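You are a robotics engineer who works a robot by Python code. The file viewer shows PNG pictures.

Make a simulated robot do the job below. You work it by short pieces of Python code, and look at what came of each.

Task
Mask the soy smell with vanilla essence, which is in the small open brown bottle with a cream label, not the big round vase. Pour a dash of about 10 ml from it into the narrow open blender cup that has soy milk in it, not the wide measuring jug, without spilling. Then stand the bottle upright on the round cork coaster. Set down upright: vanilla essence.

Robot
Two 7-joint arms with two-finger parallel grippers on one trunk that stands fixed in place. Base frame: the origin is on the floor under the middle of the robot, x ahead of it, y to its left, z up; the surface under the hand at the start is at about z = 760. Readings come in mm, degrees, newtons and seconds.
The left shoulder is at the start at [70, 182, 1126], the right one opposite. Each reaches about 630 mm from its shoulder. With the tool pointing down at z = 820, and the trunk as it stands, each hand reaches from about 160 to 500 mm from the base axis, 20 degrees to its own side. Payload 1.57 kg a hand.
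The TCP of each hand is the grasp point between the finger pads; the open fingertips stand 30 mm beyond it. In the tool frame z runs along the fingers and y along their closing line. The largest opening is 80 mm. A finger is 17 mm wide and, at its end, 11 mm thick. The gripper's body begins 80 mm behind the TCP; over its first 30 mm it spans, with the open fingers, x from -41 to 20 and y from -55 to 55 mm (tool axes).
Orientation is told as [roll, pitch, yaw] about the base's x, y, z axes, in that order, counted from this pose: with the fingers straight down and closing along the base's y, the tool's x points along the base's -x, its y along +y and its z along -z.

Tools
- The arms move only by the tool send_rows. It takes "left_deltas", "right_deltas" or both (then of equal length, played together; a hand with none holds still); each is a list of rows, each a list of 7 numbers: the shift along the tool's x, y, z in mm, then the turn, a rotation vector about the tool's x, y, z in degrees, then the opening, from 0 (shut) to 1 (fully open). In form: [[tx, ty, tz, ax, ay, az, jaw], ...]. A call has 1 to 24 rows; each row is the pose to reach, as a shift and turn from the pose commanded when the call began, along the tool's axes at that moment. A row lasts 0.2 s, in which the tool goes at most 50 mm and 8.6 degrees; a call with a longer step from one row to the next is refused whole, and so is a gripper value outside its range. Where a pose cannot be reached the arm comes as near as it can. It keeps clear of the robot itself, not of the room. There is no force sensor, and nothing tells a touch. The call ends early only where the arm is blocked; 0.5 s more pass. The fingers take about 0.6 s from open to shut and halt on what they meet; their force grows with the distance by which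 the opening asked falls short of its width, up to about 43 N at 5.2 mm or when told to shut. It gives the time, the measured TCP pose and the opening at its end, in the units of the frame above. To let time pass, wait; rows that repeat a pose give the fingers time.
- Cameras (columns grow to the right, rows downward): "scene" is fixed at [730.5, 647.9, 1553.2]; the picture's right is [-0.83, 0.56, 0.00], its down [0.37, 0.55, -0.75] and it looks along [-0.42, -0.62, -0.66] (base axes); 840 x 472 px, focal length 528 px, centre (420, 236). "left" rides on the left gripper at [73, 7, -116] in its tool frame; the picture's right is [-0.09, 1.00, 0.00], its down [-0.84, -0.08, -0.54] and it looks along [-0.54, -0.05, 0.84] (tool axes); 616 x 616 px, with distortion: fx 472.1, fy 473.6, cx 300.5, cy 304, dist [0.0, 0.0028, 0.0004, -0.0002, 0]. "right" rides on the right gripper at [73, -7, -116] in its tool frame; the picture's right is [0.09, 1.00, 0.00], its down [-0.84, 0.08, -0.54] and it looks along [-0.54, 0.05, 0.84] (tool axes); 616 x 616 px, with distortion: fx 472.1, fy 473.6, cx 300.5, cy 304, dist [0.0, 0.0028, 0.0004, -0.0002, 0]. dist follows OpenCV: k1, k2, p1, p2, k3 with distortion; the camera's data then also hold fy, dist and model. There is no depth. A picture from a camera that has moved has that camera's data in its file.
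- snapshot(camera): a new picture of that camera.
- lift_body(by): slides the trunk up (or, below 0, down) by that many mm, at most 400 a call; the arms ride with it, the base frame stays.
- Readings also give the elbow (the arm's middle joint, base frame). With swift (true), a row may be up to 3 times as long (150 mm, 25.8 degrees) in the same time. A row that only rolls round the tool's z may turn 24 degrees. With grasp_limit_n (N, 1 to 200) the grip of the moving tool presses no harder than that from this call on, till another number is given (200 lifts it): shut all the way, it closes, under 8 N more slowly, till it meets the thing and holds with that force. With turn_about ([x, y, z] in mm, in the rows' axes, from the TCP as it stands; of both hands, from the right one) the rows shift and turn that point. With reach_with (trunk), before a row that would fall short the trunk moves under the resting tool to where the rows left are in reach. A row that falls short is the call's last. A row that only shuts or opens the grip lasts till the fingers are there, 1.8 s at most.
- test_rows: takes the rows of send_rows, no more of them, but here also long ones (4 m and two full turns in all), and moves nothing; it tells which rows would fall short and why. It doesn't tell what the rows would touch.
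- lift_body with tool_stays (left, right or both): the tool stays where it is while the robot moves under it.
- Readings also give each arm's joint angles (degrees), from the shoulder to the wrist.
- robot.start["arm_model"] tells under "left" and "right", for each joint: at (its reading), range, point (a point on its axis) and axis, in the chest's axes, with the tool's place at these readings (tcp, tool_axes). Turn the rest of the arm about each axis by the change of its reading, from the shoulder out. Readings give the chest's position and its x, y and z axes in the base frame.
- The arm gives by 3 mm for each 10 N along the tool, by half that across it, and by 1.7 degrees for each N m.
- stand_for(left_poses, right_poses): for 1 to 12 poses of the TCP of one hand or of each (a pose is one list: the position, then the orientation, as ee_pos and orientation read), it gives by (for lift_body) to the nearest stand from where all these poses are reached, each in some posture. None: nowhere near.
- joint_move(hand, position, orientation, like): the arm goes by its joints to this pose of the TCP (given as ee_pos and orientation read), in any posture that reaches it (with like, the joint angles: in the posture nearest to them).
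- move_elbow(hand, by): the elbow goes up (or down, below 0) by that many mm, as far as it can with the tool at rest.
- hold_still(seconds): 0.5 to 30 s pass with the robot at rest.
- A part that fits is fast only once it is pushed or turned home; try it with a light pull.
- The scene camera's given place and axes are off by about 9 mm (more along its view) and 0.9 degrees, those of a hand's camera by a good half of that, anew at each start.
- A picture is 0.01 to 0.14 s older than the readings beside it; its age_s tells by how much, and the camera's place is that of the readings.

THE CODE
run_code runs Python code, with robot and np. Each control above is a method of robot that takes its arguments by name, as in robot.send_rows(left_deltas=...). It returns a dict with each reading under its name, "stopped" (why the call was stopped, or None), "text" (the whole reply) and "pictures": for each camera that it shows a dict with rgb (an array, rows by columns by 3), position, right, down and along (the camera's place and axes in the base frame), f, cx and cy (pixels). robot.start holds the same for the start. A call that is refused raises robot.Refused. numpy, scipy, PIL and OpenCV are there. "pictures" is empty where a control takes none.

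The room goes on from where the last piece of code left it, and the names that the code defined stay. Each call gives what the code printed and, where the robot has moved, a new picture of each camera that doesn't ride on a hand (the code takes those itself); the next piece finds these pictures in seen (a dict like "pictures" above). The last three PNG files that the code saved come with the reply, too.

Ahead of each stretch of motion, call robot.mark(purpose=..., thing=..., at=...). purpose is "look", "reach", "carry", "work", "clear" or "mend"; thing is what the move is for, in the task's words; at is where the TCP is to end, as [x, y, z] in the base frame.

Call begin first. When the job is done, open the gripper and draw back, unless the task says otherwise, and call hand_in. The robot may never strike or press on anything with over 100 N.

Request:
begin()

```text
The code runs in /workdir/runs/start0.
clock: 0.0
left_ee_pos: [252.2, 294.4, 1154.6]
left_orientation: [-0.1, -0.3, 0.1]
left_finger_gap: 79.9
left_joint angles: [7.6, 133.0, 21.3, 94.1, 138.1, -109.6, 18.7]
left_elbow: [74.7, 336.2, 1282.9]
right_ee_pos: [277.7, 32.2, 1187.6]
right_orientation: [0.1, 0.0, 0.0]
right_finger_gap: 80.3
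right_joint angles: [143.6, -8.8, -91.2, 48.5, -40.8, 115.1, -111.7]
right_elbow: [195.9, -127.1, 1290.8]
trunk travel left (down, up): [-763.0, 177.0]
chest position: [2.5, 0.8, 1127.6]
chest axes: [[1.0, 0.0, -0.0016], [0.0, 1.0, -0.0017], [0.0016, 0.0017, 1.0]]
at 0 s; pictures: scene
```

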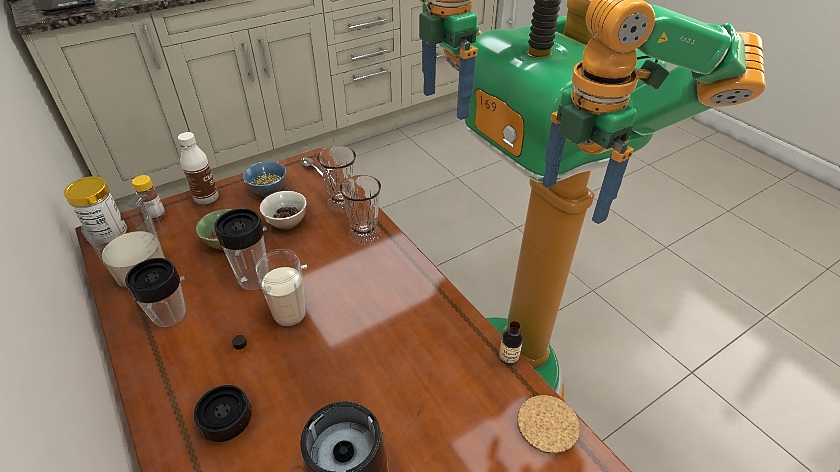

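```python
from PIL import Image
import json
print(robot.start.keys())
print(robot.start['arm_model'])
P={}
for c in ['scene','left','right']:
    r=robot.snapshot(camera=c)
    p=r['pictures'][c]; P[c]=p
    print(c,{k:v for k,v in p.items() if k!='rgb'})
    im=Image.fromarray(p['rgb'])
    if c=='scene': im=im.resize((1680,944),Image.LANCZOS)
    im.save(c+'.png')
```

```text
dict_keys(['stopped', 'text', 'clock', 'left_ee_pos', 'left_orientation', 'left_finger_gap', 'left_joint angles', 'left_elbow', 'right_ee_pos', 'right_orientation', 'right_finger_gap', 'right_joint angles', 'right_elbow', 'trunk travel left (down, up)', 'chest position', 'chest axes', 'pictures', 'arm_model'])
{'left': {'at': [7.6, 133.02, 21.34, 94.15, 138.14, -109.57, 18.72], 'range': [[-66.0, 170.0], [-23.0, 147.0], [-147.0, 147.0], [2.0, 144.0], [-164.0, 164.0], [-115.0, 115.0], [-172.0, 172.0]], 'point': [[68.2, 127.8, 0.1], [68.2, 180.1, 0.2], [62.2, 227.9, 44.6], [68.1, 333.9, 156.8], [125.0, 330.4, 194.4], [247.3, 289.1, 240.7], [247.5, 289.3, 185.7]], 'axis': [[0.0, -1.0, -0.0017], [0.991, -0.0002, 0.1339], [0.0913, -0.73, -0.6773], [0.4519, 0.6365, -0.6251], [-0.8917, 0.3011, -0.338], [-0.3185, -0.9479, -0.004], [-0.0044, -0.0027, 1.0]], 'slides': [False, False, False, False, False, False, False], 'tcp': [248.2, 289.7, 30.7], 'tool_axes': [[-1.0, -0.0025, -0.0044], [-0.0026, 1.0, 0.0027], [0.0044, 0.0027, -1.0]]}, 'right': {'at': [143.57, -8.76, -91.21, 48.47, -40.81, 115.09, -111.69], 'range': [[-66.0, 170.0], [-23.0, 147.0], [-147.0, 147.0], [2.0, 144.0], [-164.0, 164.0], [-115.0, 115.0], [-172.0, 172.0]], 'point': [[68.2, -131.8, -0.3], [68.2, -184.0, -0.4], [106.6, -174.1, 51.8], [194.5, -128.9, 170.5], [226.9, -86.9, 213.5], [272.6, 28.3, 272.2], [272.7, 28.5, 217.2]], 'axis': [[0.0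, -1.0, -0.0017], [0.8055, 0.001, -0.5925], [0.5856, 0.151, 0.7964], [-0.8073, 0.0199, 0.5898], [0.3335, 0.84, 0.4281], [-0.9293, 0.3694, -0.001], [0.0026, 0.0038, -1.0]], 'slides': [False, False, False, False, False, False, False], 'tcp': [273.1, 29.1, 62.2], 'tool_axes': [[-1.0, -0.0001, -0.0026], [-0.0002, 1.0, 0.0038], [0.0026, 0.0038, -1.0]]}}
scene {'position': array([ 730.5,  647.9, 1553.2]), 'right': array([-0.8253,  0.5647,  0.    ]), 'down': array([ 0.3745,  0.5474, -0.7484]), 'along': array([-0.4226, -0.6176, -0.6633]), 'f': 527.6, 'cx': 420.0, 'cy': 236.0, 'age_s': 0.11}
left {'position': array([ 179.2,  299.4, 1270.3]), 'right': array([ 8.820e-02,  9.961e-01, -8.000e-04]), 'down': array([ 0.8362, -0.0735,  0.5434]), 'along': array([ 0.5411, -0.0486, -0.8395]), 'f': 472.1, 'cx': 300.5, 'cy': 304.0, 'fy': 473.6, 'dist': array([ 0.    ,  0.0028,  0.0004, -0.0002,  0.    ]), 'model': 'radial', 'age_s': 0.03}
right {'position': array([ 204.7,   27.3, 1302.8]), 'right': array([-9.230e-02,  9.957e-01,  1.000e-04]), 'down': array([0.838 , 0.0776, 0.5402]), 'along': array([ 0.5378,  0.0499, -0.8416]), 'f': 472.1, 'cx': 300.5, 'cy': 304.0, 'fy': 473.6, 'dist': array([ 0.    ,  0.0028,  0.0004, -0.0002,  0.    ]), 'model': 'radial', 'age_s': 0.029}
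at 0 s; pictures: scene.png, left.png, right.png
```

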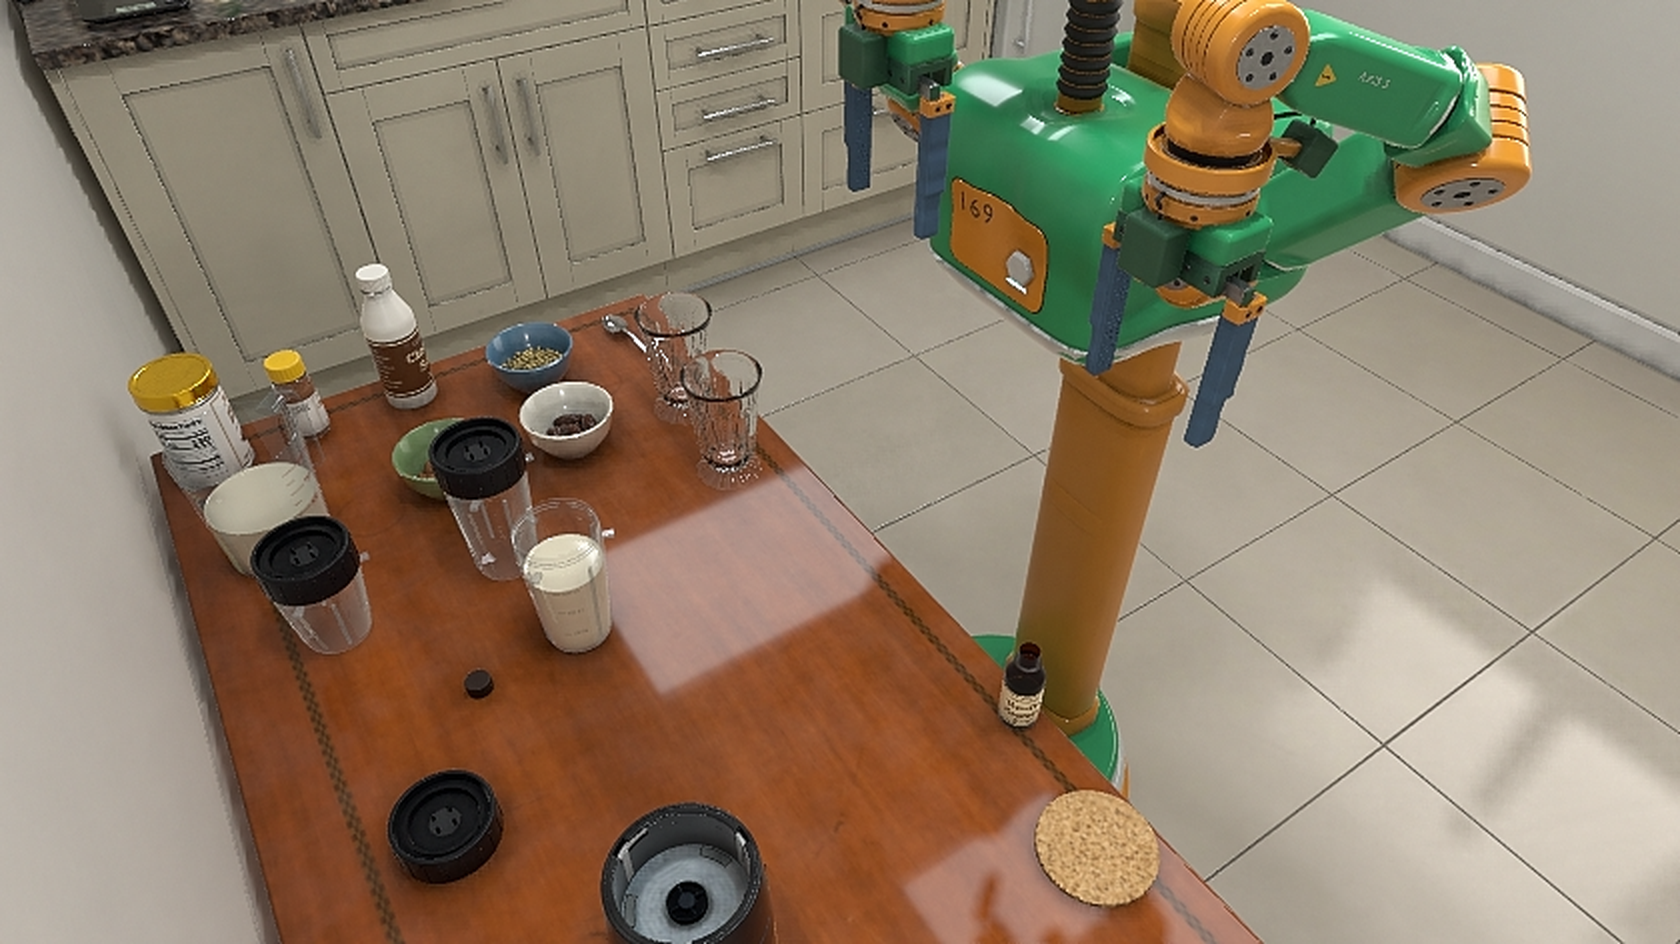

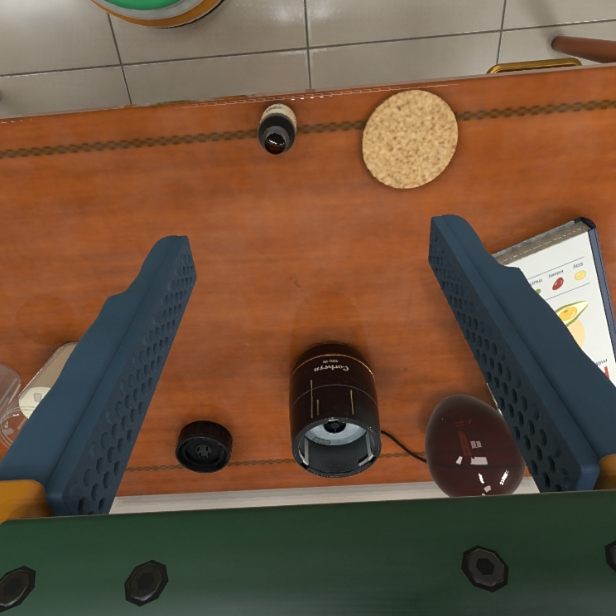

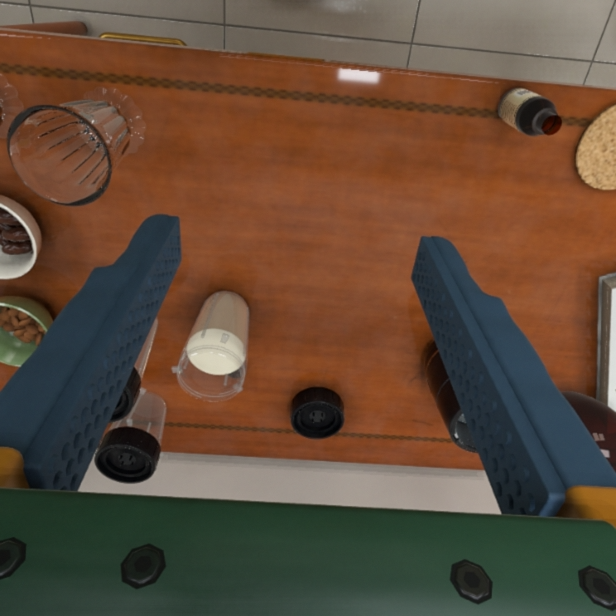

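```python
def crop(p,box,s,name=None):
    im=Image.fromarray(p['rgb']).crop(box); im=im.resize((im.width*s,im.height*s),Image.BICUBIC)
    if name: im.save(name)
    return im
def sheet(ims,name):
    W=sum(i.width for i in ims);H=max(i.height for i in ims)
    o=Image.new('RGB',(W,H));x=0
    for i in ims:o.paste(i,(x,0));x+=i.width
    o.save(name)
sheet([crop(P['scene'],(485,310,535,370),10),crop(P['left'],(250,95,305,160),10),crop(P['right'],(495,80,570,145),10)],'a.png')
sheet([crop(P['scene'],(240,235,320,335),9),crop(P['right'],(160,280,260,410),7)],'b.png')
sheet([crop(P['scene'],(505,385,590,465),8),crop(P['left'],(350,80,470,200),6)],'c.png')
```

```text
at 0 s; pictures: a.png, b.png, c.png
```

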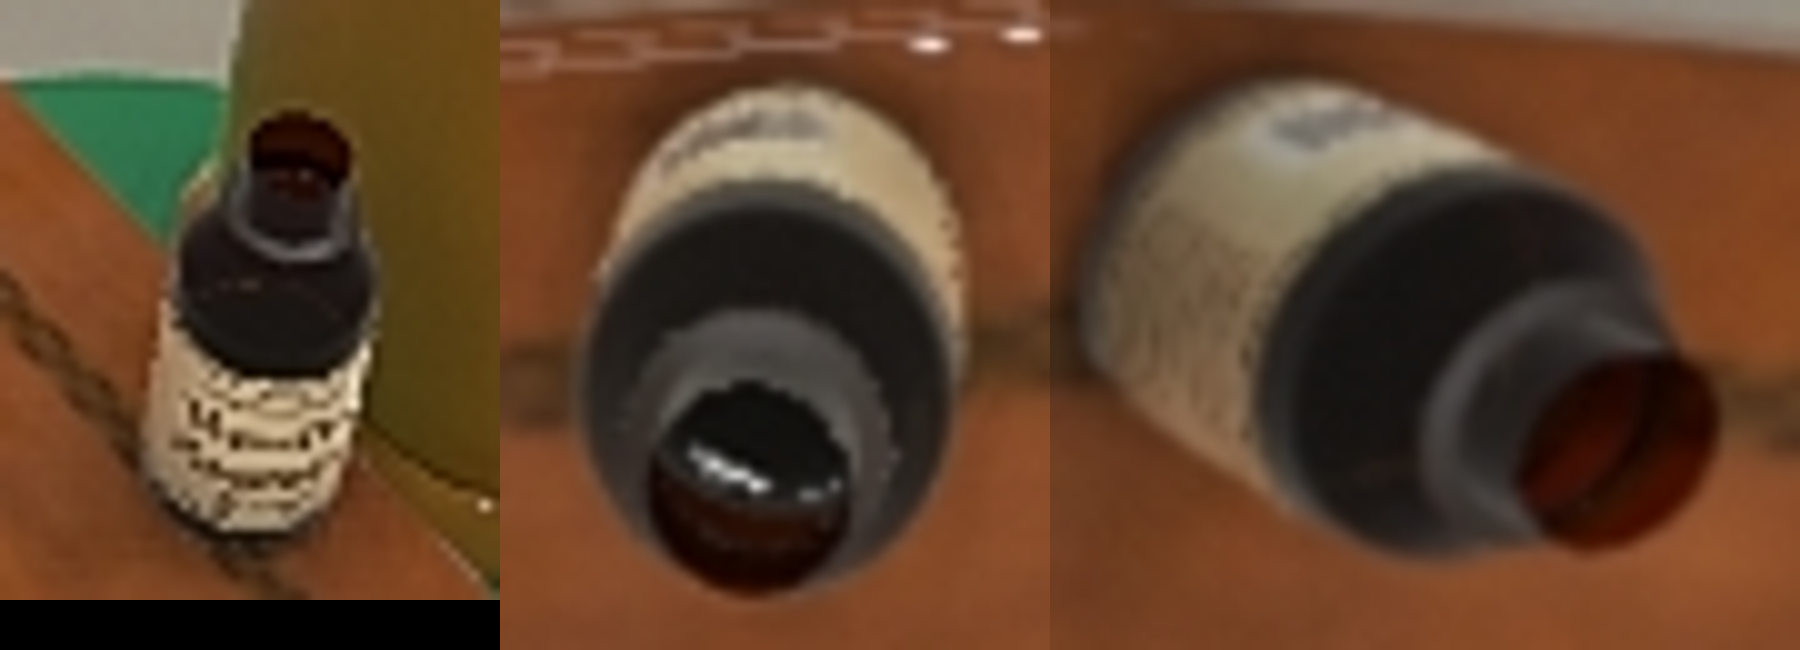

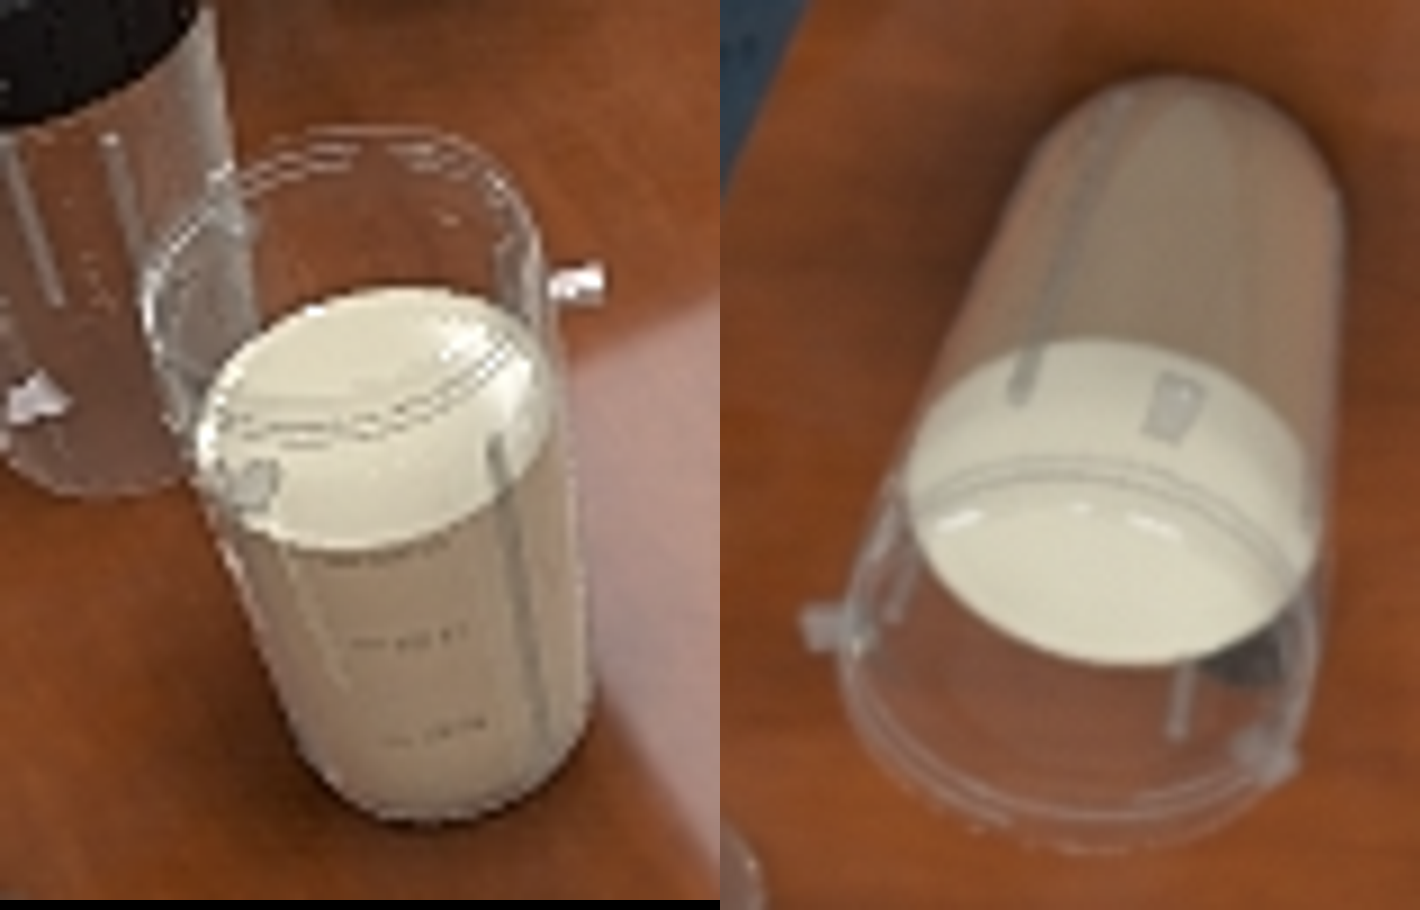

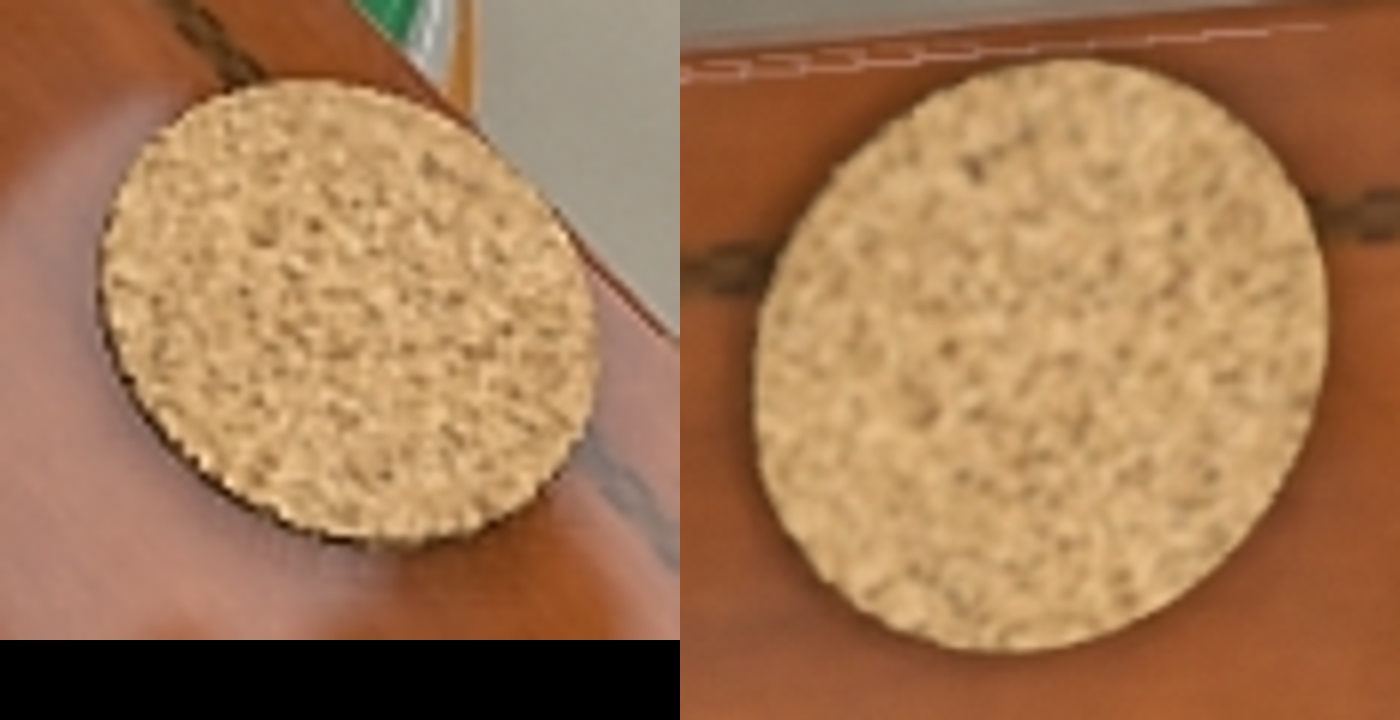

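```python
from scipy.spatial.transform import Rotation as Ro
from scipy.optimize import least_squares
def ray(p,u,v):
    x=(u-p['cx'])/p['f']; y=(v-p['cy'])/p.get('fy',p['f'])
    d=p['right']*x+p['down']*y+p['along']; return p['position'],d/np.linalg.norm(d)
def proj(p,X):
    X=np.atleast_2d(X)-p['position']; z=X@p['along']
    return np.c_[p['cx']+p['f']*(X@p['right'])/z, p['cy']+p.get('fy',p['f'])*(X@p['down'])/z]
def tri(obs):
    A=np.zeros((3,3));b=np.zeros(3)
    for p,u,v in obs:
        o,d=ray(p,u,v);M=np.eye(3)-np.outer(d,d);A+=M;b+=M@o
    X=np.linalg.solve(A,b)
    return X.round(1),[(proj(p,X)[0]-[u,v]).round(1) for p,u,v in obs]
def onz(p,u,v,z):
    o,d=ray(p,u,v);return (o+d*(z-o[2])/d[2]).round(1)
S,L,R=P['scene'],P['left'],P['right']
ms=(S,485+29.9,310+15.5); ml=(L,250+25.2,95+48.9); mr=(R,495+56.7,80+45.0)
print('mouth',tri([ms,ml,mr]),tri([ml,mr]),tri([ms,ml]))
cs=(S,505+350/8,385+310/8); cl=(L,350+(1040-680)/6,80+355/6)
print('coaster',tri([cs,cl]), onz(*cs,765),onz(*cl,765))
# cup rim, milk
rs=(S,240+345/9,235+287/9); rr=(R,160+(1080-720)/7,280+655/7)
print('rim',tri([rs,rr]))
ks=(S,240+378/9,235+418/9); kr=(R,160+(1110-720)/7,280+503/7)
print('milk',tri([ks,kr]))
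print('lid', tri([(S,222,408),(L,203,450),(R,317,415)]))
def circ(p,pts,z):
    Q=np.array([onz(p,u,v,z)[:2] for u,v in pts])
    r=least_squares(lambda a:np.linalg.norm(Q-a[:2],axis=1)-a[2],[*Q.mean(0),30]); return r.x.round(1),r.fun.round(1)
for z in (760,765):
    print(circ(L,[(350+(u-680)/6,80+v/6) for u,v in [(1075,58),(1328,300),(1010,652),(755,390),(850,160),(1230,530),(1260,140),(830,580)]],z))
    print(circ(S,[(505+u/8,385+v/8) for u,v in [(315,80),(597,340),(400,540),(103,270),(170,135),(520,170),(545,480),(190,460)]],z))
```

```text
mouth (array([280.4, 268.4, 848.7]), [array([-1.9, -0.2]), array([ 0.4, -4. ]), array([1.8, 1.4])]) (array([281.7, 267.3, 847.9]), [array([-0.6, -2.7]), array([-0.3,  2.5])]) (array([281.5, 270.2, 852.6]), [array([-1.4, -0.7]), array([ 2.5, -1.8])])
coaster (array([312.6, 403.7, 760.2]), [array([-0.8, -0.2]), array([ 1.1, -0.8])]) [314.4 406.3 765. ] [312.1 401.6 765. ]
rim (array([564.8, -38.9, 896.3]), [array([-0.8, -0.5]), array([ 1.1, -1.1])])
milk (array([564.4, -40. , 858. ]), [array([-0.7, -0.4]), array([ 0.9, -0.9])])
lid (array([737. , 100.7, 787.5]), [array([1.3, 0.7]), array([-0.2, -1.5]), array([-0.9,  2.5])])
(array([315.6, 402. ,  49.8]), array([ 0.3,  0.7,  1.3, -0.6, -0.3, -1.8,  0.2,  0.2]))
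(array([310.5, 403.3,  49.6]), array([ 0.8, -0.7,  0.3, -0.2, -1.1,  0.7, -0.5,  0.7]))
(array([314.3, 401. ,  49.3]), array([ 0.3,  0.7,  1.3, -0.5, -0.3, -1.8,  0.1,  0.2]))
(array([313.2, 404.8,  49.3]), array([ 0.8, -0.6,  0.2, -0.1, -1.2,  0.7, -0.5,  0.8]))
at 0 s; pictures: none, as the robot has not moved
```

```python
print('edge',[onz(L,u,v,760) for u,v in [(20,118),(300,90),(560,68)]],[onz(R,u,v,760) for u,v in [(50,33),(400,70),(600,87)]])
print('blender',tri([(S,342,438),(L,337,447)]), 'tall cup lid', onz(S,238,222,930), 'glass',tri([(S,361,187),(R,60,155)]))
print(circ(S,[(240+u/9,235+v/9) for u,v in [(145,310),(215,180),(380,128),(500,170),(540,260),(470,390),(320,445),(190,410)]],896))
print(circ(R,[(160+(u-720)/7,280+v/7) for u,v in [(838,640),(900,770),(1090,852),(1260,780),(1320,640),(1240,510),(1080,455),(920,500)]],896))
AM=robot.start['arm_model']['left']
pts=np.array(AM['point']);axs=np.array(AM['axis']);axs/=np.linalg.norm(axs,axis=1)[:,None];q0=np.array(AM['at']);rng=np.array(AM['range'])
Rt0=np.array(AM['tool_axes']).T; tcp0=np.array(AM['tcp'])
chest=np.array(robot.start['chest position']);Rc=np.array(robot.start['chest axes']).T
def fk(q,dz=0,all=False):
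    Rm=np.eye(3);t=np.zeros(3);J=[];A=[]
    for i in range(7):
        J.append(Rm@pts[i]+t);A.append(Rm@axs[i])
        Ri=Ro.from_rotvec(axs[i]*np.radians(q[i]-q0[i])).as_matrix()
        t=t+Rm@(pts[i]-Ri@pts[i]);Rm=Rm@Ri
    c=chest+[0,0,dz]
    p=Rc@(Rm@tcp0+t)+c;Rr=Rc@Rm@Rt0
    if all:return p,Rr,np.array(J)@Rc.T+c,np.array(A)@Rc.T
    return p,Rr
R0=np.diag([-1.,1,-1])
def o2R(o):return Ro.from_euler('xyz',o,degrees=True).as_matrix()@R0
def R2o(Rm):return Ro.from_matrix(Rm@R0).as_euler('xyz',degrees=True)
def ik(p,Rm,qs,dz=0,it=60,cen=0.0):
    q=np.array(qs,float)
    for k in range(it):
        pp,RR,J,A=fk(q,dz,True)
        e=np.r_[p-pp,200*Ro.from_matrix(Rm@RR.T).as_rotvec()]
        if np.linalg.norm(e)<0.05 and (cen==0 or k>it//2):break
        Jm=np.r_[np.cross(A,pp-J).T,200*A.T]
        Ji=Jm.T@np.linalg.inv(Jm@Jm.T+25*np.eye(6))
        dq=np.degrees(Ji@e)
        if cen and k<=it//2:
            x=(q-rng.mean(1))/(np.diff(rng).ravel()/2)
            dq+=(np.eye(7)-np.linalg.pinv(Jm)@Jm)@(-cen*x**5)
        dq*=min(1,20/max(1e-9,abs(dq).max()))
        q=np.clip(q+dq,rng[:,0],rng[:,1])
    return q,np.linalg.norm(e)
def sideR(yaw,pit,up=True):
    y,p=np.radians([yaw,pit]);z=np.array([np.cos(y)*np.cos(p),np.sin(y)*np.cos(p),-np.sin(p)])
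    x=np.array([np.cos(y)*np.sin(p),np.sin(y)*np.sin(p),np.cos(p)])*(1 if up else -1)
    return np.c_[x,np.cross(z,x),z]
def margin(q):return np.minimum(q-rng[:,0],rng[:,1]-q).min()
rs_=np.random.default_rng(0)
def sols(p,Rm,dz=0,n=14):
    out=[]
    for i in range(n):
        q,e=ik(np.array(p,float),Rm,rs_.uniform(rng[:,0],rng[:,1])*0.8,dz,80,20)
        if e<1 and all(abs(q-o).max()>15 for o in out):out.append(q)
    return sorted(out,key=lambda q:-margin(q))
print(fk(q0)[0])
for yaw in (10,-20,-45):
  for pit in (10,25):
    for q in sols([281,268,798],sideR(yaw,pit))[:3]:
        print(yaw,pit,q.round(),round(margin(q)),fk(q,0,True)[2][3].round())
```

```text
edge [array([256.9,   2.9, 760. ]), array([255.9, 291.7, 760. ]), array([258.6, 545.4, 760. ])] [array([ 255.3, -219.3,  760. ]), array([255.8, 135.7, 760. ]), array([252.2, 349.3, 760. ])]
blender (array([622.2, 304.8, 894.9]), [array([-1.3, -1.2]), array([ 1.6, -1.2])]) tall cup lid [ 587.3 -153.   930. ] glass (array([ 330. , -161.1,  900.3]), [array([-1.5, -0.9]), array([ 3.4, -2.7])])
(array([563.8, -39. ,  41.3]), array([-3.6,  1.2,  2.8, -0.8, -3.2,  1. ,  2.7, -0.1]))
(array([567.4, -40.2,  40.1]), array([-1.3,  0.2,  2.7, -2.3, -0.9,  1.3,  1.3, -1.1]))
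[ 250.74912  290.55219 1157.41039]
10 10 [-21.  56. -60. 103. -84. -76. -46.] 39 [ 31. 350. 993.]
10 10 [-34.  49. -42. 103.  88.  65. 134.] 32 [ -0. 337. 990.]
10 10 [157. 125. 123. 103.  94.  74. 134.] 13 [ 26. 348. 993.]
10 25 [-24.  66. -56. 121. -64. -68. -58.] 23 [  40.  373. 1025.]
10 25 [-30.  64. -48. 121. 115.  65. 120.] 23 [  28.  370. 1024.]
10 25 [ -48.   -8.   21.  121. -115.   15.  -59.] 15 [-76. 158. 966.]
-20 10 [ -13.   69.  -69.   88. -112.  -66.  -14.] 49 [  57.  378. 1031.]
-20 10 [  -0.   70.  -86.   88. -107.  -71.  -16.] 44 [  72.  379. 1033.]
-20 10 [-27.  -2.  49.  88. 106. -71.  71.] 21 [-15. 188. 925.]
-20 25 [ -3.  83. -79. 107. -96. -51. -25.] 37 [  73.  395. 1078.]
-20 25 [-38.   4.  39. 107.  93. -55.  94.] 27 [-48. 210. 945.]
-20 25 [-37.   3.  40. 107. -88.  56. -86.] 26 [-47. 207. 944.]
-45 10 [ -23.   28.   28.   64.  -57.   82. -118.] 33 [ 17. 293. 946.]
-45 10 [  17.   68.  -97.   64. -135.  -76.   11.] 29 [  98.  376. 1030.]
-45 10 [-18.  22.  39.  64. 110. -89.  66.] 26 [ 26. 274. 934.]
-45 25 [-26.  22.  38.  87.  99. -79.  83.] 36 [ -1. 275. 942.]
-45 25 [ -33.   30.   29.   87.  -69.   68. -100.] 33 [-12. 301. 963.]
-45 25 [ -41.   47.   14.   87.  -43.   52. -112.] 25 [  -8.  345. 1005.]
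at 0 s; pictures: none, as the robot has not moved
```

```python
CUP=np.array([565.5,-39.5,896.]);BOT=np.array([281.,268.,760.]);COA=np.array([313.,403.,765.])
def pourpose(yaw,pit,tilt,lip,hm=52,rl=9):
    y=np.radians(yaw);f=np.array([np.cos(y),np.sin(y),0]);r=np.array([np.sin(y),-np.cos(y),0])
    Q=Ro.from_rotvec(f*np.radians(tilt)).as_matrix()
    return np.array(lip)-Q@(np.array([0,0,hm])+rl*r),Q@sideR(yaw,pit)
for yg,pit,qs in [(-20,12,[-13,69,-69,88,-112,-66,-14]),(-20,12,[-27,-2,49,88,106,-71,71]),(-30,15,[-27,12,49,88,106,-71,71]),(-5,12,[-21,56,-60,103,-84,-76,-46])]:
    q,e=ik(BOT+[0,0,38],sideR(yg,pit),qs,0,80,10);print('grasp',yg,q.round(),round(e,1))
    qg=q.copy()
    zt=sideR(yg,pit)[:,2]
    qp,e=ik(BOT+[0,0,38+15]-zt*85,sideR(yg,pit),q);print(' pre',qp.round(),round(e,1),fk(qp)[0].round())
    for s in np.linspace(0,1,7): print('    ',fk(q0+(qp-q0)*s)[0].round(),fk(q0+(qp-q0)*s)[1][:,2].round(1),end='')
    print()
    for tilt in (0,45,75,100):
        p,Rm=pourpose(-22,pit,tilt,CUP+[0,8,25+max(0,60-tilt)*1.3])
        for s in np.linspace(0,1,2):q,e=ik(p,Rm,q)
        print(' pour',tilt,p.round(),q.round(),round(e,1),fk(q,0,True)[2][3].round())
    q,e=ik(COA+[0,0,38],sideR(5,pit),qg);print(' place',q.round(),round(e,1))
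```

```text
grasp -20 [  -8.   72.  -75.   91. -108.  -65.  -16.] 0.0
 pre [ -22.   80.  -80.   94. -111.  -85.  -17.] 0.0 [203. 296. 831.]
     [ 251.  291. 1157.] [ 0.  0. -1.]     [ 255.  457. 1097.] [-0.2  0.5 -0.9]     [ 220.  583. 1083.] [-0.3  0.8 -0.4]     [ 228.  636. 1088.] [-0.2  1.   0.1]     [ 284.  603. 1040.] [0.4 0.8 0.3]     [302. 480. 924.] [0.9 0.4 0.1]     [203. 296. 831.] [ 0.9 -0.3 -0.2]
 pour 0 [569. -23. 947.] [  55.   14.  -72.   75.  -16.  -36. -104.] 0.0 [ 253.  212. 1009.]
 pour 45 [582.   8. 910.] [  57.   11.  -87.   63.  -34.  -42. -119.] 0.0 [ 255.  201. 1011.]
 pour 75 [585.  17. 916.] [  60.    9.  -97.   59.  -39.  -49. -136.] 0.0 [ 260.  193. 1017.]
 pour 100 [584.  15. 939.] [  64.    8. -104.   60.  -39.  -55. -154.] 0.0 [ 266.  191. 1027.]
 place [ -8.  74. -69.  81. -88. -66.  -8.] 0.0
grasp -20 [-29.  -1.  47.  91. 106. -68.  74.] 0.0
 pre [-42.  -1.  57.  94. 117. -79.  73.] 0.0 [203. 296. 831.]
     [ 251.  291. 1157.] [ 0.  0. -1.]     [ 281.  282. 1105.] [ 0.  -0.4 -0.9]     [ 300.  273. 1057.] [ 0.1 -0.7 -0.7]     [ 308.  272. 1010.] [ 0.3 -0.8 -0.5]     [299. 281. 957.] [ 0.5 -0.8 -0.3]     [267. 293. 895.] [ 0.8 -0.6 -0.1]     [203. 296. 831.] [ 0.9 -0.3 -0.2]
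 pour 0 [569. -23. 947.] [ 27. -23.  -4.  75.   6. -30. 155.] 0.0 [182.  94. 959.]
 pour 45 [582.   8. 910.] [ 27. -18.  -7.  63. -17. -11. 139.] 0.0 [185. 112. 953.]
 pour 75 [585.  17. 916.] [ 27. -22.   1.  59. -41.  -1. 126.] 0.0 [183.  99. 957.]
 pour 100 [584.  15. 939.] [ 27. -23.   4.  60. -42.   4.  98.] 13.8 [182.  97. 958.]
 place [-18.   6.  55.  81. 105. -52.  80.] 0.0
grasp -30 [-27.   7.  45.  87. 103. -74.  77.] 0.0
 pre [-39.  11.  57.  88. 114. -85.  77.] 0.0 [210. 309. 835.]
     [ 251.  291. 1157.] [ 0.  0. -1.]     [ 280.  287. 1111.] [ 0.  -0.3 -0.9]     [ 299.  284. 1065.] [ 0.1 -0.6 -0.8]     [ 307.  287. 1017.] [ 0.2 -0.8 -0.6]     [299. 296. 963.] [ 0.4 -0.8 -0.4]     [268. 307. 900.] [ 0.7 -0.7 -0.3]     [210. 309. 835.] [ 0.8 -0.5 -0.3]
 pour 0 [569. -23. 947.] [ 29. -23.  -5.  76.   2. -34. 159.] 0.0 [186.  94. 962.]
 pour 45 [582.   8. 910.] [ 27. -20.  -7.  64. -26. -15. 147.] 0.0 [184. 105. 956.]
 pour 75 [585.  17. 916.] [ 27. -23.   8.  59. -60.  -0. 136.] 42.0 [184.  99. 958.]
 pour 100 [584.  15. 939.] [ 27. -23.   7.  58. -14.   7.  67.] 38.7 [183.  98. 958.]
 place [-19.   6.  55.  85. 100. -50.  87.] 0.0
grasp -5 [-15.  67. -69. 100. -93. -69. -33.] 0.0
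 pre [ -30.   73.  -74.  107. -100.  -87.  -34.] 0.0 [198. 275. 831.]
     [ 251.  291. 1157.] [ 0.  0. -1.]     [ 255.  445. 1084.] [-0.2  0.4 -0.9]     [ 225.  560. 1048.] [-0.3  0.8 -0.5]     [ 229.  610. 1026.] [-0.1  1.  -0.1]     [265. 579. 968.] [0.4 0.9 0.1]     [270. 458. 877.] [ 0.8  0.5 -0. ]     [198. 275. 831.] [ 1.  -0.1 -0.2]
 pour 0 [569. -23. 947.] [  52.   12.  -67.   75.  -16.  -35. -111.] 0.0 [247. 208. 999.]
 pour 45 [582.   8. 910.] [  54.   11.  -80.   63.  -37.  -39. -124.] 0.0 [ 249.  200. 1001.]
 pour 75 [585.  17. 916.] [  57.    9.  -89.   59.  -43.  -46. -140.] 0.0 [ 254.  194. 1007.]
 pour 100 [584.  15. 939.] [  61.    9.  -96.   60.  -44.  -52. -158.] 0.0 [ 260.  193. 1017.]
 place [-12.  73. -65.  81. -89. -65.  -8.] 0.0
at 0 s; pictures: none, as the robot has not moved
```

```python
from scipy.spatial.transform import Slerp
cmd=[np.array(robot.start['left_ee_pos'],float),o2R(robot.start['left_orientation'])]
def rows_of(poses,jaws,base=None):
    p0,Rb=base or cmd
    if np.isscalar(jaws):jaws=[jaws]*len(poses)
    return [[*map(float,Rb.T@(p-p0)),*map(float,np.degrees(Ro.from_matrix(Rb.T@Rm).as_rotvec())),float(j)] for (p,Rm),j in zip(poses,jaws)]
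def slerp(Ra,Rb,s):return Ra@Ro.from_rotvec(s*Ro.from_matrix(Ra.T@Rb).as_rotvec()).as_matrix()
def whole(yg,pit,yp,yc):
    Rg=sideR(yg,pit);g=BOT+[0,0,38];pre=g+[0,0,20]-Rg[:,2]*85
    ps=[(cmd[0]+(pre-cmd[0])*s,slerp(cmd[1],Rg,s)) for s in (.25,.5,.75,1)]
    ps+=[(g,Rg),(g+[20,-10,80],Rg)]
    ps+=[(np.array([450,120,930.]),sideR((yg+yp)/2,pit))]
    for t in (25,50,75,100,60,25):ps.append(pourpose(yp,pit,t,CUP+[0,8,25+max(0,60-t)*1.3]))
    ps+=[(np.array([450,150,930.]),sideR((yc+yp)/2,pit)),(COA+[0,0,90],sideR(yc,pit)),(COA+[0,0,38],sideR(yc,pit)),(COA+[0,0,58]-sideR(yc,pit)[:,2]*80,sideR(yc,pit))]
    return ps
for a in [(-25,15,-22,-5),(-40,15,-25,-20),(-25,25,-22,-5)]:
    r=robot.test_rows(left_deltas=rows_of(whole(*a),1));print(a,r['text'])
print(r.keys())
```

```text
(-25, 15, -22, -5) left hand would fall short: row 4, 5, 6, 7, 8, 9, 10, 11, 12, 13, 14, 15, 16, 17 (row 4: joint 2, 3 at its end (1 is at the shoulder); short by 14.0 mm and 7.0 degrees; another posture of the arm reaches the last pose; with reach_with the robot looks for a place from which the rows are in reach)
(-40, 15, -25, -20) left hand would fall short: row 5, 6, 7, 8, 9, 10, 11, 12, 13, 14, 15 (row 5: joint 2, 3 at its end (1 is at the shoulder); short by 59.0 mm and 0.0 degrees; another posture of the arm reaches the last pose; with reach_with the robot looks for a place from which the rows are in reach)
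(-25, 25, -22, -5) left hand would fall short: row 5, 6, 7, 8, 9, 10, 11, 12, 13, 14, 15, 16 (row 5: joint 2, 3 at its end (1 is at the shoulder); short by 70.0 mm and 0.0 degrees; another posture of the arm reaches the last pose; with reach_with the robot looks for a place from which the rows are in reach)
dict_keys(['stopped', 'text', 'left hand would fall short', 'pictures'])
at 0 s; pictures: scene
```

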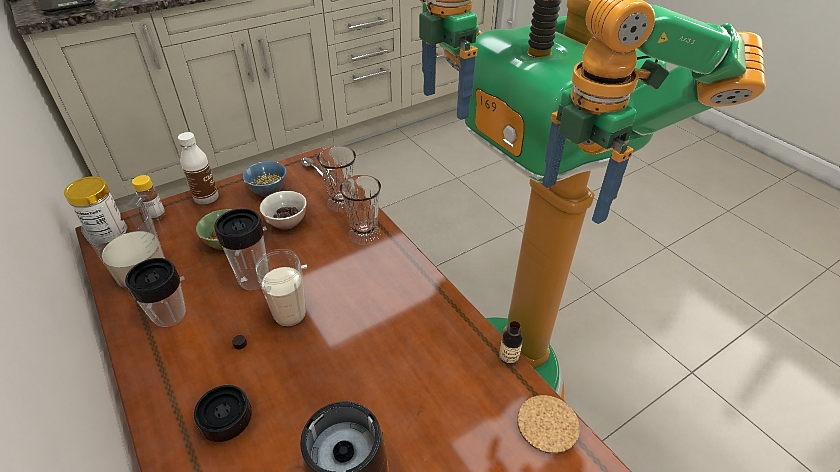

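```python
def dense(ps,step=25,ang=8):
    out=[ps[0]]
    for (a,Ra),(b,Rb) in zip(ps[:-1],ps[1:]):
        n=int(np.ceil(max(np.linalg.norm(b-a)/step,np.degrees(Ro.from_matrix(Ra.T@Rb).magnitude())/ang,1)))
        out+=[(a+(b-a)*k/n,slerp(Ra,Rb,k/n)) for k in range(1,n+1)]
    return out
def family(p,Rm,q,n=14,st=10):
    out=[]
    q,e=ik(p,Rm,q)
    for sg in (1,-1):
        qq=q.copy();last=None
        for k in range(n):
            pp,RR,J,A=fk(qq,0,True);Jm=np.r_[np.cross(A,pp-J).T,200*A.T]
            nv=np.linalg.svd(Jm)[2][-1]
            if last is None: nv=nv*sg*np.sign(nv[2])
            elif nv@last<0:nv=-nv
            last=nv;qq,e=ik(p,Rm,qq+nv*st*2)
            if e>1 or margin(qq)<3:break
            out.append(qq.copy())
    return sorted(out+[q],key=lambda q:q[2])
for a in [(-15,15,-22,0)]:
    ps=whole(*a)[3:];D=dense(ps,40,12)
    for name,qs in [('1',[-22,80,-80,94,-111,-85,-17]),('1f',[-22,80,-80,94,69,85,163]),('2',[-42,-1,57,94,117,-79,73]),('2f',[-42,-1,57,94,-63,79,-107])]:
        for qp in family(*ps[0],qs)[::2]:
            q=qp.copy();Q=[];E=0
            for p,Rm in D:
                q,e=ik(p,Rm,q,it=15);Q.append(q);E=max(E,e)
            Q=np.array(Q);m=np.minimum(Q-rng[:,0],rng[:,1]-Q).min(0)
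            path=np.array([fk(q0+(qp-q0)*s)[0] for s in np.linspace(0,1,15)]);u=path[-1]-path[0];u/=np.linalg.norm(u)
            dev=np.linalg.norm(np.cross(path-path[0],u),axis=1).max()
            print(name,qp.round(),'marg',m.round(),'err',round(E),'maxstep',abs(np.diff(Q,axis=0)).max().round(),'dev',dev.round(),'zmin',path[:,2].min().round())
```

```text
1 [  29.   81. -139.  105.  -99.  -92.  -26.] marg [92. 20.  6. 12. 65. 23. 35.] err 0 maxstep 16.0 dev 353.0 zmin 840.0
1 [   3.   83. -110.  105. -102.  -87.  -26.] marg [69. 27. 34. 12. 62. 28. 21.] err 0 maxstep 16.0 dev 343.0 zmin 840.0
1 [ -24.   84.  -81.  105. -104.  -84.  -25.] marg [34. 29. 53. 12. 60. 31. 12.] err 0 maxstep 16.0 dev 330.0 zmin 840.0
1 [ -51.   82.  -51.  105. -107.  -80.  -24.] marg [ 0. 29. 62. 12. 49. 34.  8.] err 7 maxstep 22.0 dev 318.0 zmin 840.0
1f [  29.   81. -139.  105.   81.   92.  154.] marg [89. 23.  8. 12.  0. 23.  0.] err 21 maxstep 16.0 dev 212.0 zmin 801.0
1f [   3.   83. -110.  105.   78.   87.  154.] marg [69. 27. 34. 12.  2. 28.  0.] err 19 maxstep 16.0 dev 214.0 zmin 809.0
1f [-24.  84. -81. 105.  76.  84. 155.] marg [36. 29. 53. 12.  2. 31.  0.] err 20 maxstep 16.0 dev 212.0 zmin 809.0
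1f [-51.  82. -51. 105.  73.  80. 156.] marg [ 9. 29. 61. 12.  0. 33.  0.] err 26 maxstep 20.0 dev 209.0 zmin 805.0
2 [-60.   5.  40. 105. 134. -55.  65.] marg [ 5. 28. 62. 12.  0. 33.  0.] err 26 maxstep 25.0 dev 99.0 zmin 840.0
2 [-46.  -8.  57. 105. 114. -72.  78.] marg [20.  0. 90. 12. 41. 43. 22.] err 65 maxstep 19.0 dev 87.0 zmin 840.0
2 [-27. -15.  78. 105.  98. -93.  84.] marg [23.  0. 69. 12. 41. 22. 22.] err 65 maxstep 19.0 dev 76.0 zmin 840.0
2f [ -60.    5.   40.  105.  -46.   55. -115.] marg [ 0. 28. 64. 12. 13. 60.  7.] err 48 maxstep 28.0 dev 281.0 zmin 840.0
2f [ -46.   -8.   57.  105.  -66.   72. -102.] marg [20.  0. 84. 12.  0. 43. 33.] err 93 maxstep 20.0 dev 284.0 zmin 840.0
2f [-27. -15.  78. 105. -82.  93. -96.] marg [31.  0. 69. 12.  0. 22. 33.] err 93 maxstep 20.0 dev 260.0 zmin 840.0
at 0 s; pictures: none, as the robot has not moved
```

```python
def RZ(a):return Ro.from_euler('z',a,degrees=True).as_matrix()
def reachpath(pre,yg,pit,bulge,y0,n=8,pw=1):
    # tool pitches forward while it rolls clockwise; y0 = heading of the first pitch
    out=[]
    for s in np.linspace(0,1,n+1)[1:]:
        yaw=y0+(yg-y0)*s; pt=90+(pit-90)*s**pw; roll=-(180-y0)*(1-s)
        out.append((cmd[0]+(pre-cmd[0])*s+np.array(bulge)*4*s*(1-s),sideR(yaw,pt)@RZ(roll)))
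    return out
print(np.round(sideR(30,90)@RZ(-150),2))
def sim(ps,q=q0):
    Q=[];E=0
    for p,Rm in dense(ps,30,10):
        q,e=ik(p,Rm,q,it=12);Q.append(q);E=max(E,e)
    return np.array(Q),E
W=whole(-15,15,-22,-5)
Q,E=sim([tuple(cmd)]+W[:4]);print('direct',Q[-1].round(),E)
for y0 in (0,50,100):
  for bulge in ([0,0,0],[80,0,0],[60,70,0],[0,100,0],[120,80,0]):
    ps=reachpath(W[3][0],-15,15,bulge,y0)
    Q,E=sim([tuple(cmd)]+ps)
    r=robot.test_rows(left_deltas=rows_of(ps+W[4:],1))
    print(y0,bulge,Q[-1].round(),round(E),'|',r['text'][:170])
```

```text
[[-1. -0.  0.]
 [ 0.  1.  0.]
 [-0.  0. -1.]]
direct [ 108.  147. -147.  107.  164.  -43.   39.] 72.93694690289807
0 [0, 0, 0] [ -18.  -17.   88.  105.   92. -102. -172.] 360 | left hand would fall short: row 3, 4, 5, 6, 7, 8, 9, 10, 11, 12, 13, 14, 15, 16, 17, 18, 19, 20, 21 (row 3: joint 4 at its end (1 is at the shoulder); short by 7.0 mm and
0 [80, 0, 0] [ -22.  -16.   83.  105.   95.  -97. -172.] 361 | left hand would fall short: row 4, 5, 6, 7, 8, 12, 14, 15, 16 (row 4: joint 4 at its end (1 is at the shoulder); short by 4.0 mm and 2.0 degrees; another posture of the a
0 [60, 70, 0] [ -20.  -16.   85.  105.   93. -100. -172.] 360 | left hand would fall short: row 6, 7, 8 (row 6: joint 2, 7 at its end (1 is at the shoulder); short by 8.0 mm and 4.0 degrees; another posture of the arm reaches the last
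0 [0, 100, 0] [ 108.  147. -145.  133.  100.  -32. -172.] 261 | left hand would fall short: row 5, 6, 7, 8, 9, 10, 11, 12, 13, 14, 15, 16, 17, 18, 19, 20, 21 (row 5: joint 2 at its end (1 is at the shoulder); short by 19.0 mm and 12.0
0 [120, 80, 0] [ -22.  -16.   83.  105.   95.  -98. -172.] 360 | left hand would fall short: row 7, 8, 9, 10 (row 7: joint 7 at its end (1 is at the shoulder); short by 56.0 mm and 25.0 degrees; another posture of the arm reaches the l
50 [0, 0, 0] [ -19.  -16.   86.  105.   93. -101. -172.] 361 | left hand would fall short: row 3, 4, 5, 6, 7, 8, 9, 10, 11, 12, 13, 14, 15, 16, 17, 18, 19, 20, 21 (row 3: joint 4 at its end (1 is at the shoulder); short by 23.0 mm an
50 [80, 0, 0] [ -63.    8.   37.  105.  -41.   52. -119.] 298 | left hand would fall short: row 4, 5, 6, 7, 8, 19, 20, 21 (row 4: joint 4 at its end (1 is at the shoulder); short by 28.0 mm and 17.0 degrees; another posture of the arm
50 [60, 70, 0] [ -21.  -16.   84.  105.   94.  -99. -172.] 361 | left hand would fall short: row 5, 6, 7, 8, 9, 10, 11, 12, 13, 14, 15, 16, 17, 18, 19, 20, 21 (row 5: joint 4 at its end (1 is at the shoulder); short by 41.0 mm and 25.0
50 [0, 100, 0] [ 108.  147. -145.  133.  100.  -32. -172.] 262 | left hand would fall short: row 5, 6, 7, 8, 9, 10, 11, 12, 13, 14, 15, 16, 17, 18, 19, 20, 21 (row 5: joint 2, 4 at its end (1 is at the shoulder); short by 28.0 mm and 1
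50 [120, 80, 0] [ -23.  -16.   82.  105.   96.  -97. -172.] 361 | left hand would fall short: row 8, 9, 10, 11, 12, 13, 14, 15, 16, 17, 18, 19, 20, 21 (row 8: joint 2, 3 at its end (1 is at the shoulder); short by 77.0 mm and 330.0 degr
100 [0, 0, 0] [ -61.    7.   39.  105.  -44.   53. -116.] 297 | left hand would fall short: row 3, 4, 5, 6, 7, 8, 14, 15, 16 (row 3: joint 4 at its end (1 is at the shoulder); short by 16.0 mm and 9.0 degrees; another posture of the a
100 [80, 0, 0] [  15.   83. -124.  105. -101.  -89.  -26.] 322 | left hand would fall short: row 4, 5, 6, 7, 8, 14, 15, 16 (row 4: joint 4 at its end (1 is at the shoulder); short by 17.0 mm and 10.0 degrees; another posture of the arm
100 [60, 70, 0] [  37.   79. -147.  106.  -97.  -95.  -27.] 125 | left hand would fall short: row 4, 5, 6, 7, 8, 9, 10, 11, 12, 13, 14, 15, 16, 17, 18, 19, 20, 21 (row 4: joint 4 at its end (1 is at the shoulder); short by 13.0 mm and 8
100 [0, 100, 0] [ 104.  147. -147.  108.   -1.   42. -150.] 86 | left hand would fall short: row 4, 5, 6, 7, 8, 9, 10, 11, 12, 13, 14, 15, 16, 17, 18, 19, 20, 21 (row 4: joint 4 at its end (1 is at the shoulder); short by 30.0 mm and 1
100 [120, 80, 0] [  25.   81. -135.  105.  -99.  -91.  -26.] 24 | left hand would fall short: row 5, 6, 7, 8, 9, 10, 11, 12, 13, 14, 15, 16, 17, 18, 19, 20, 21 (row 5: joint 4 at its end (1 is at the shoulder); short by 6.0 mm and 3.0 d
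at 0 s; pictures: scene
```

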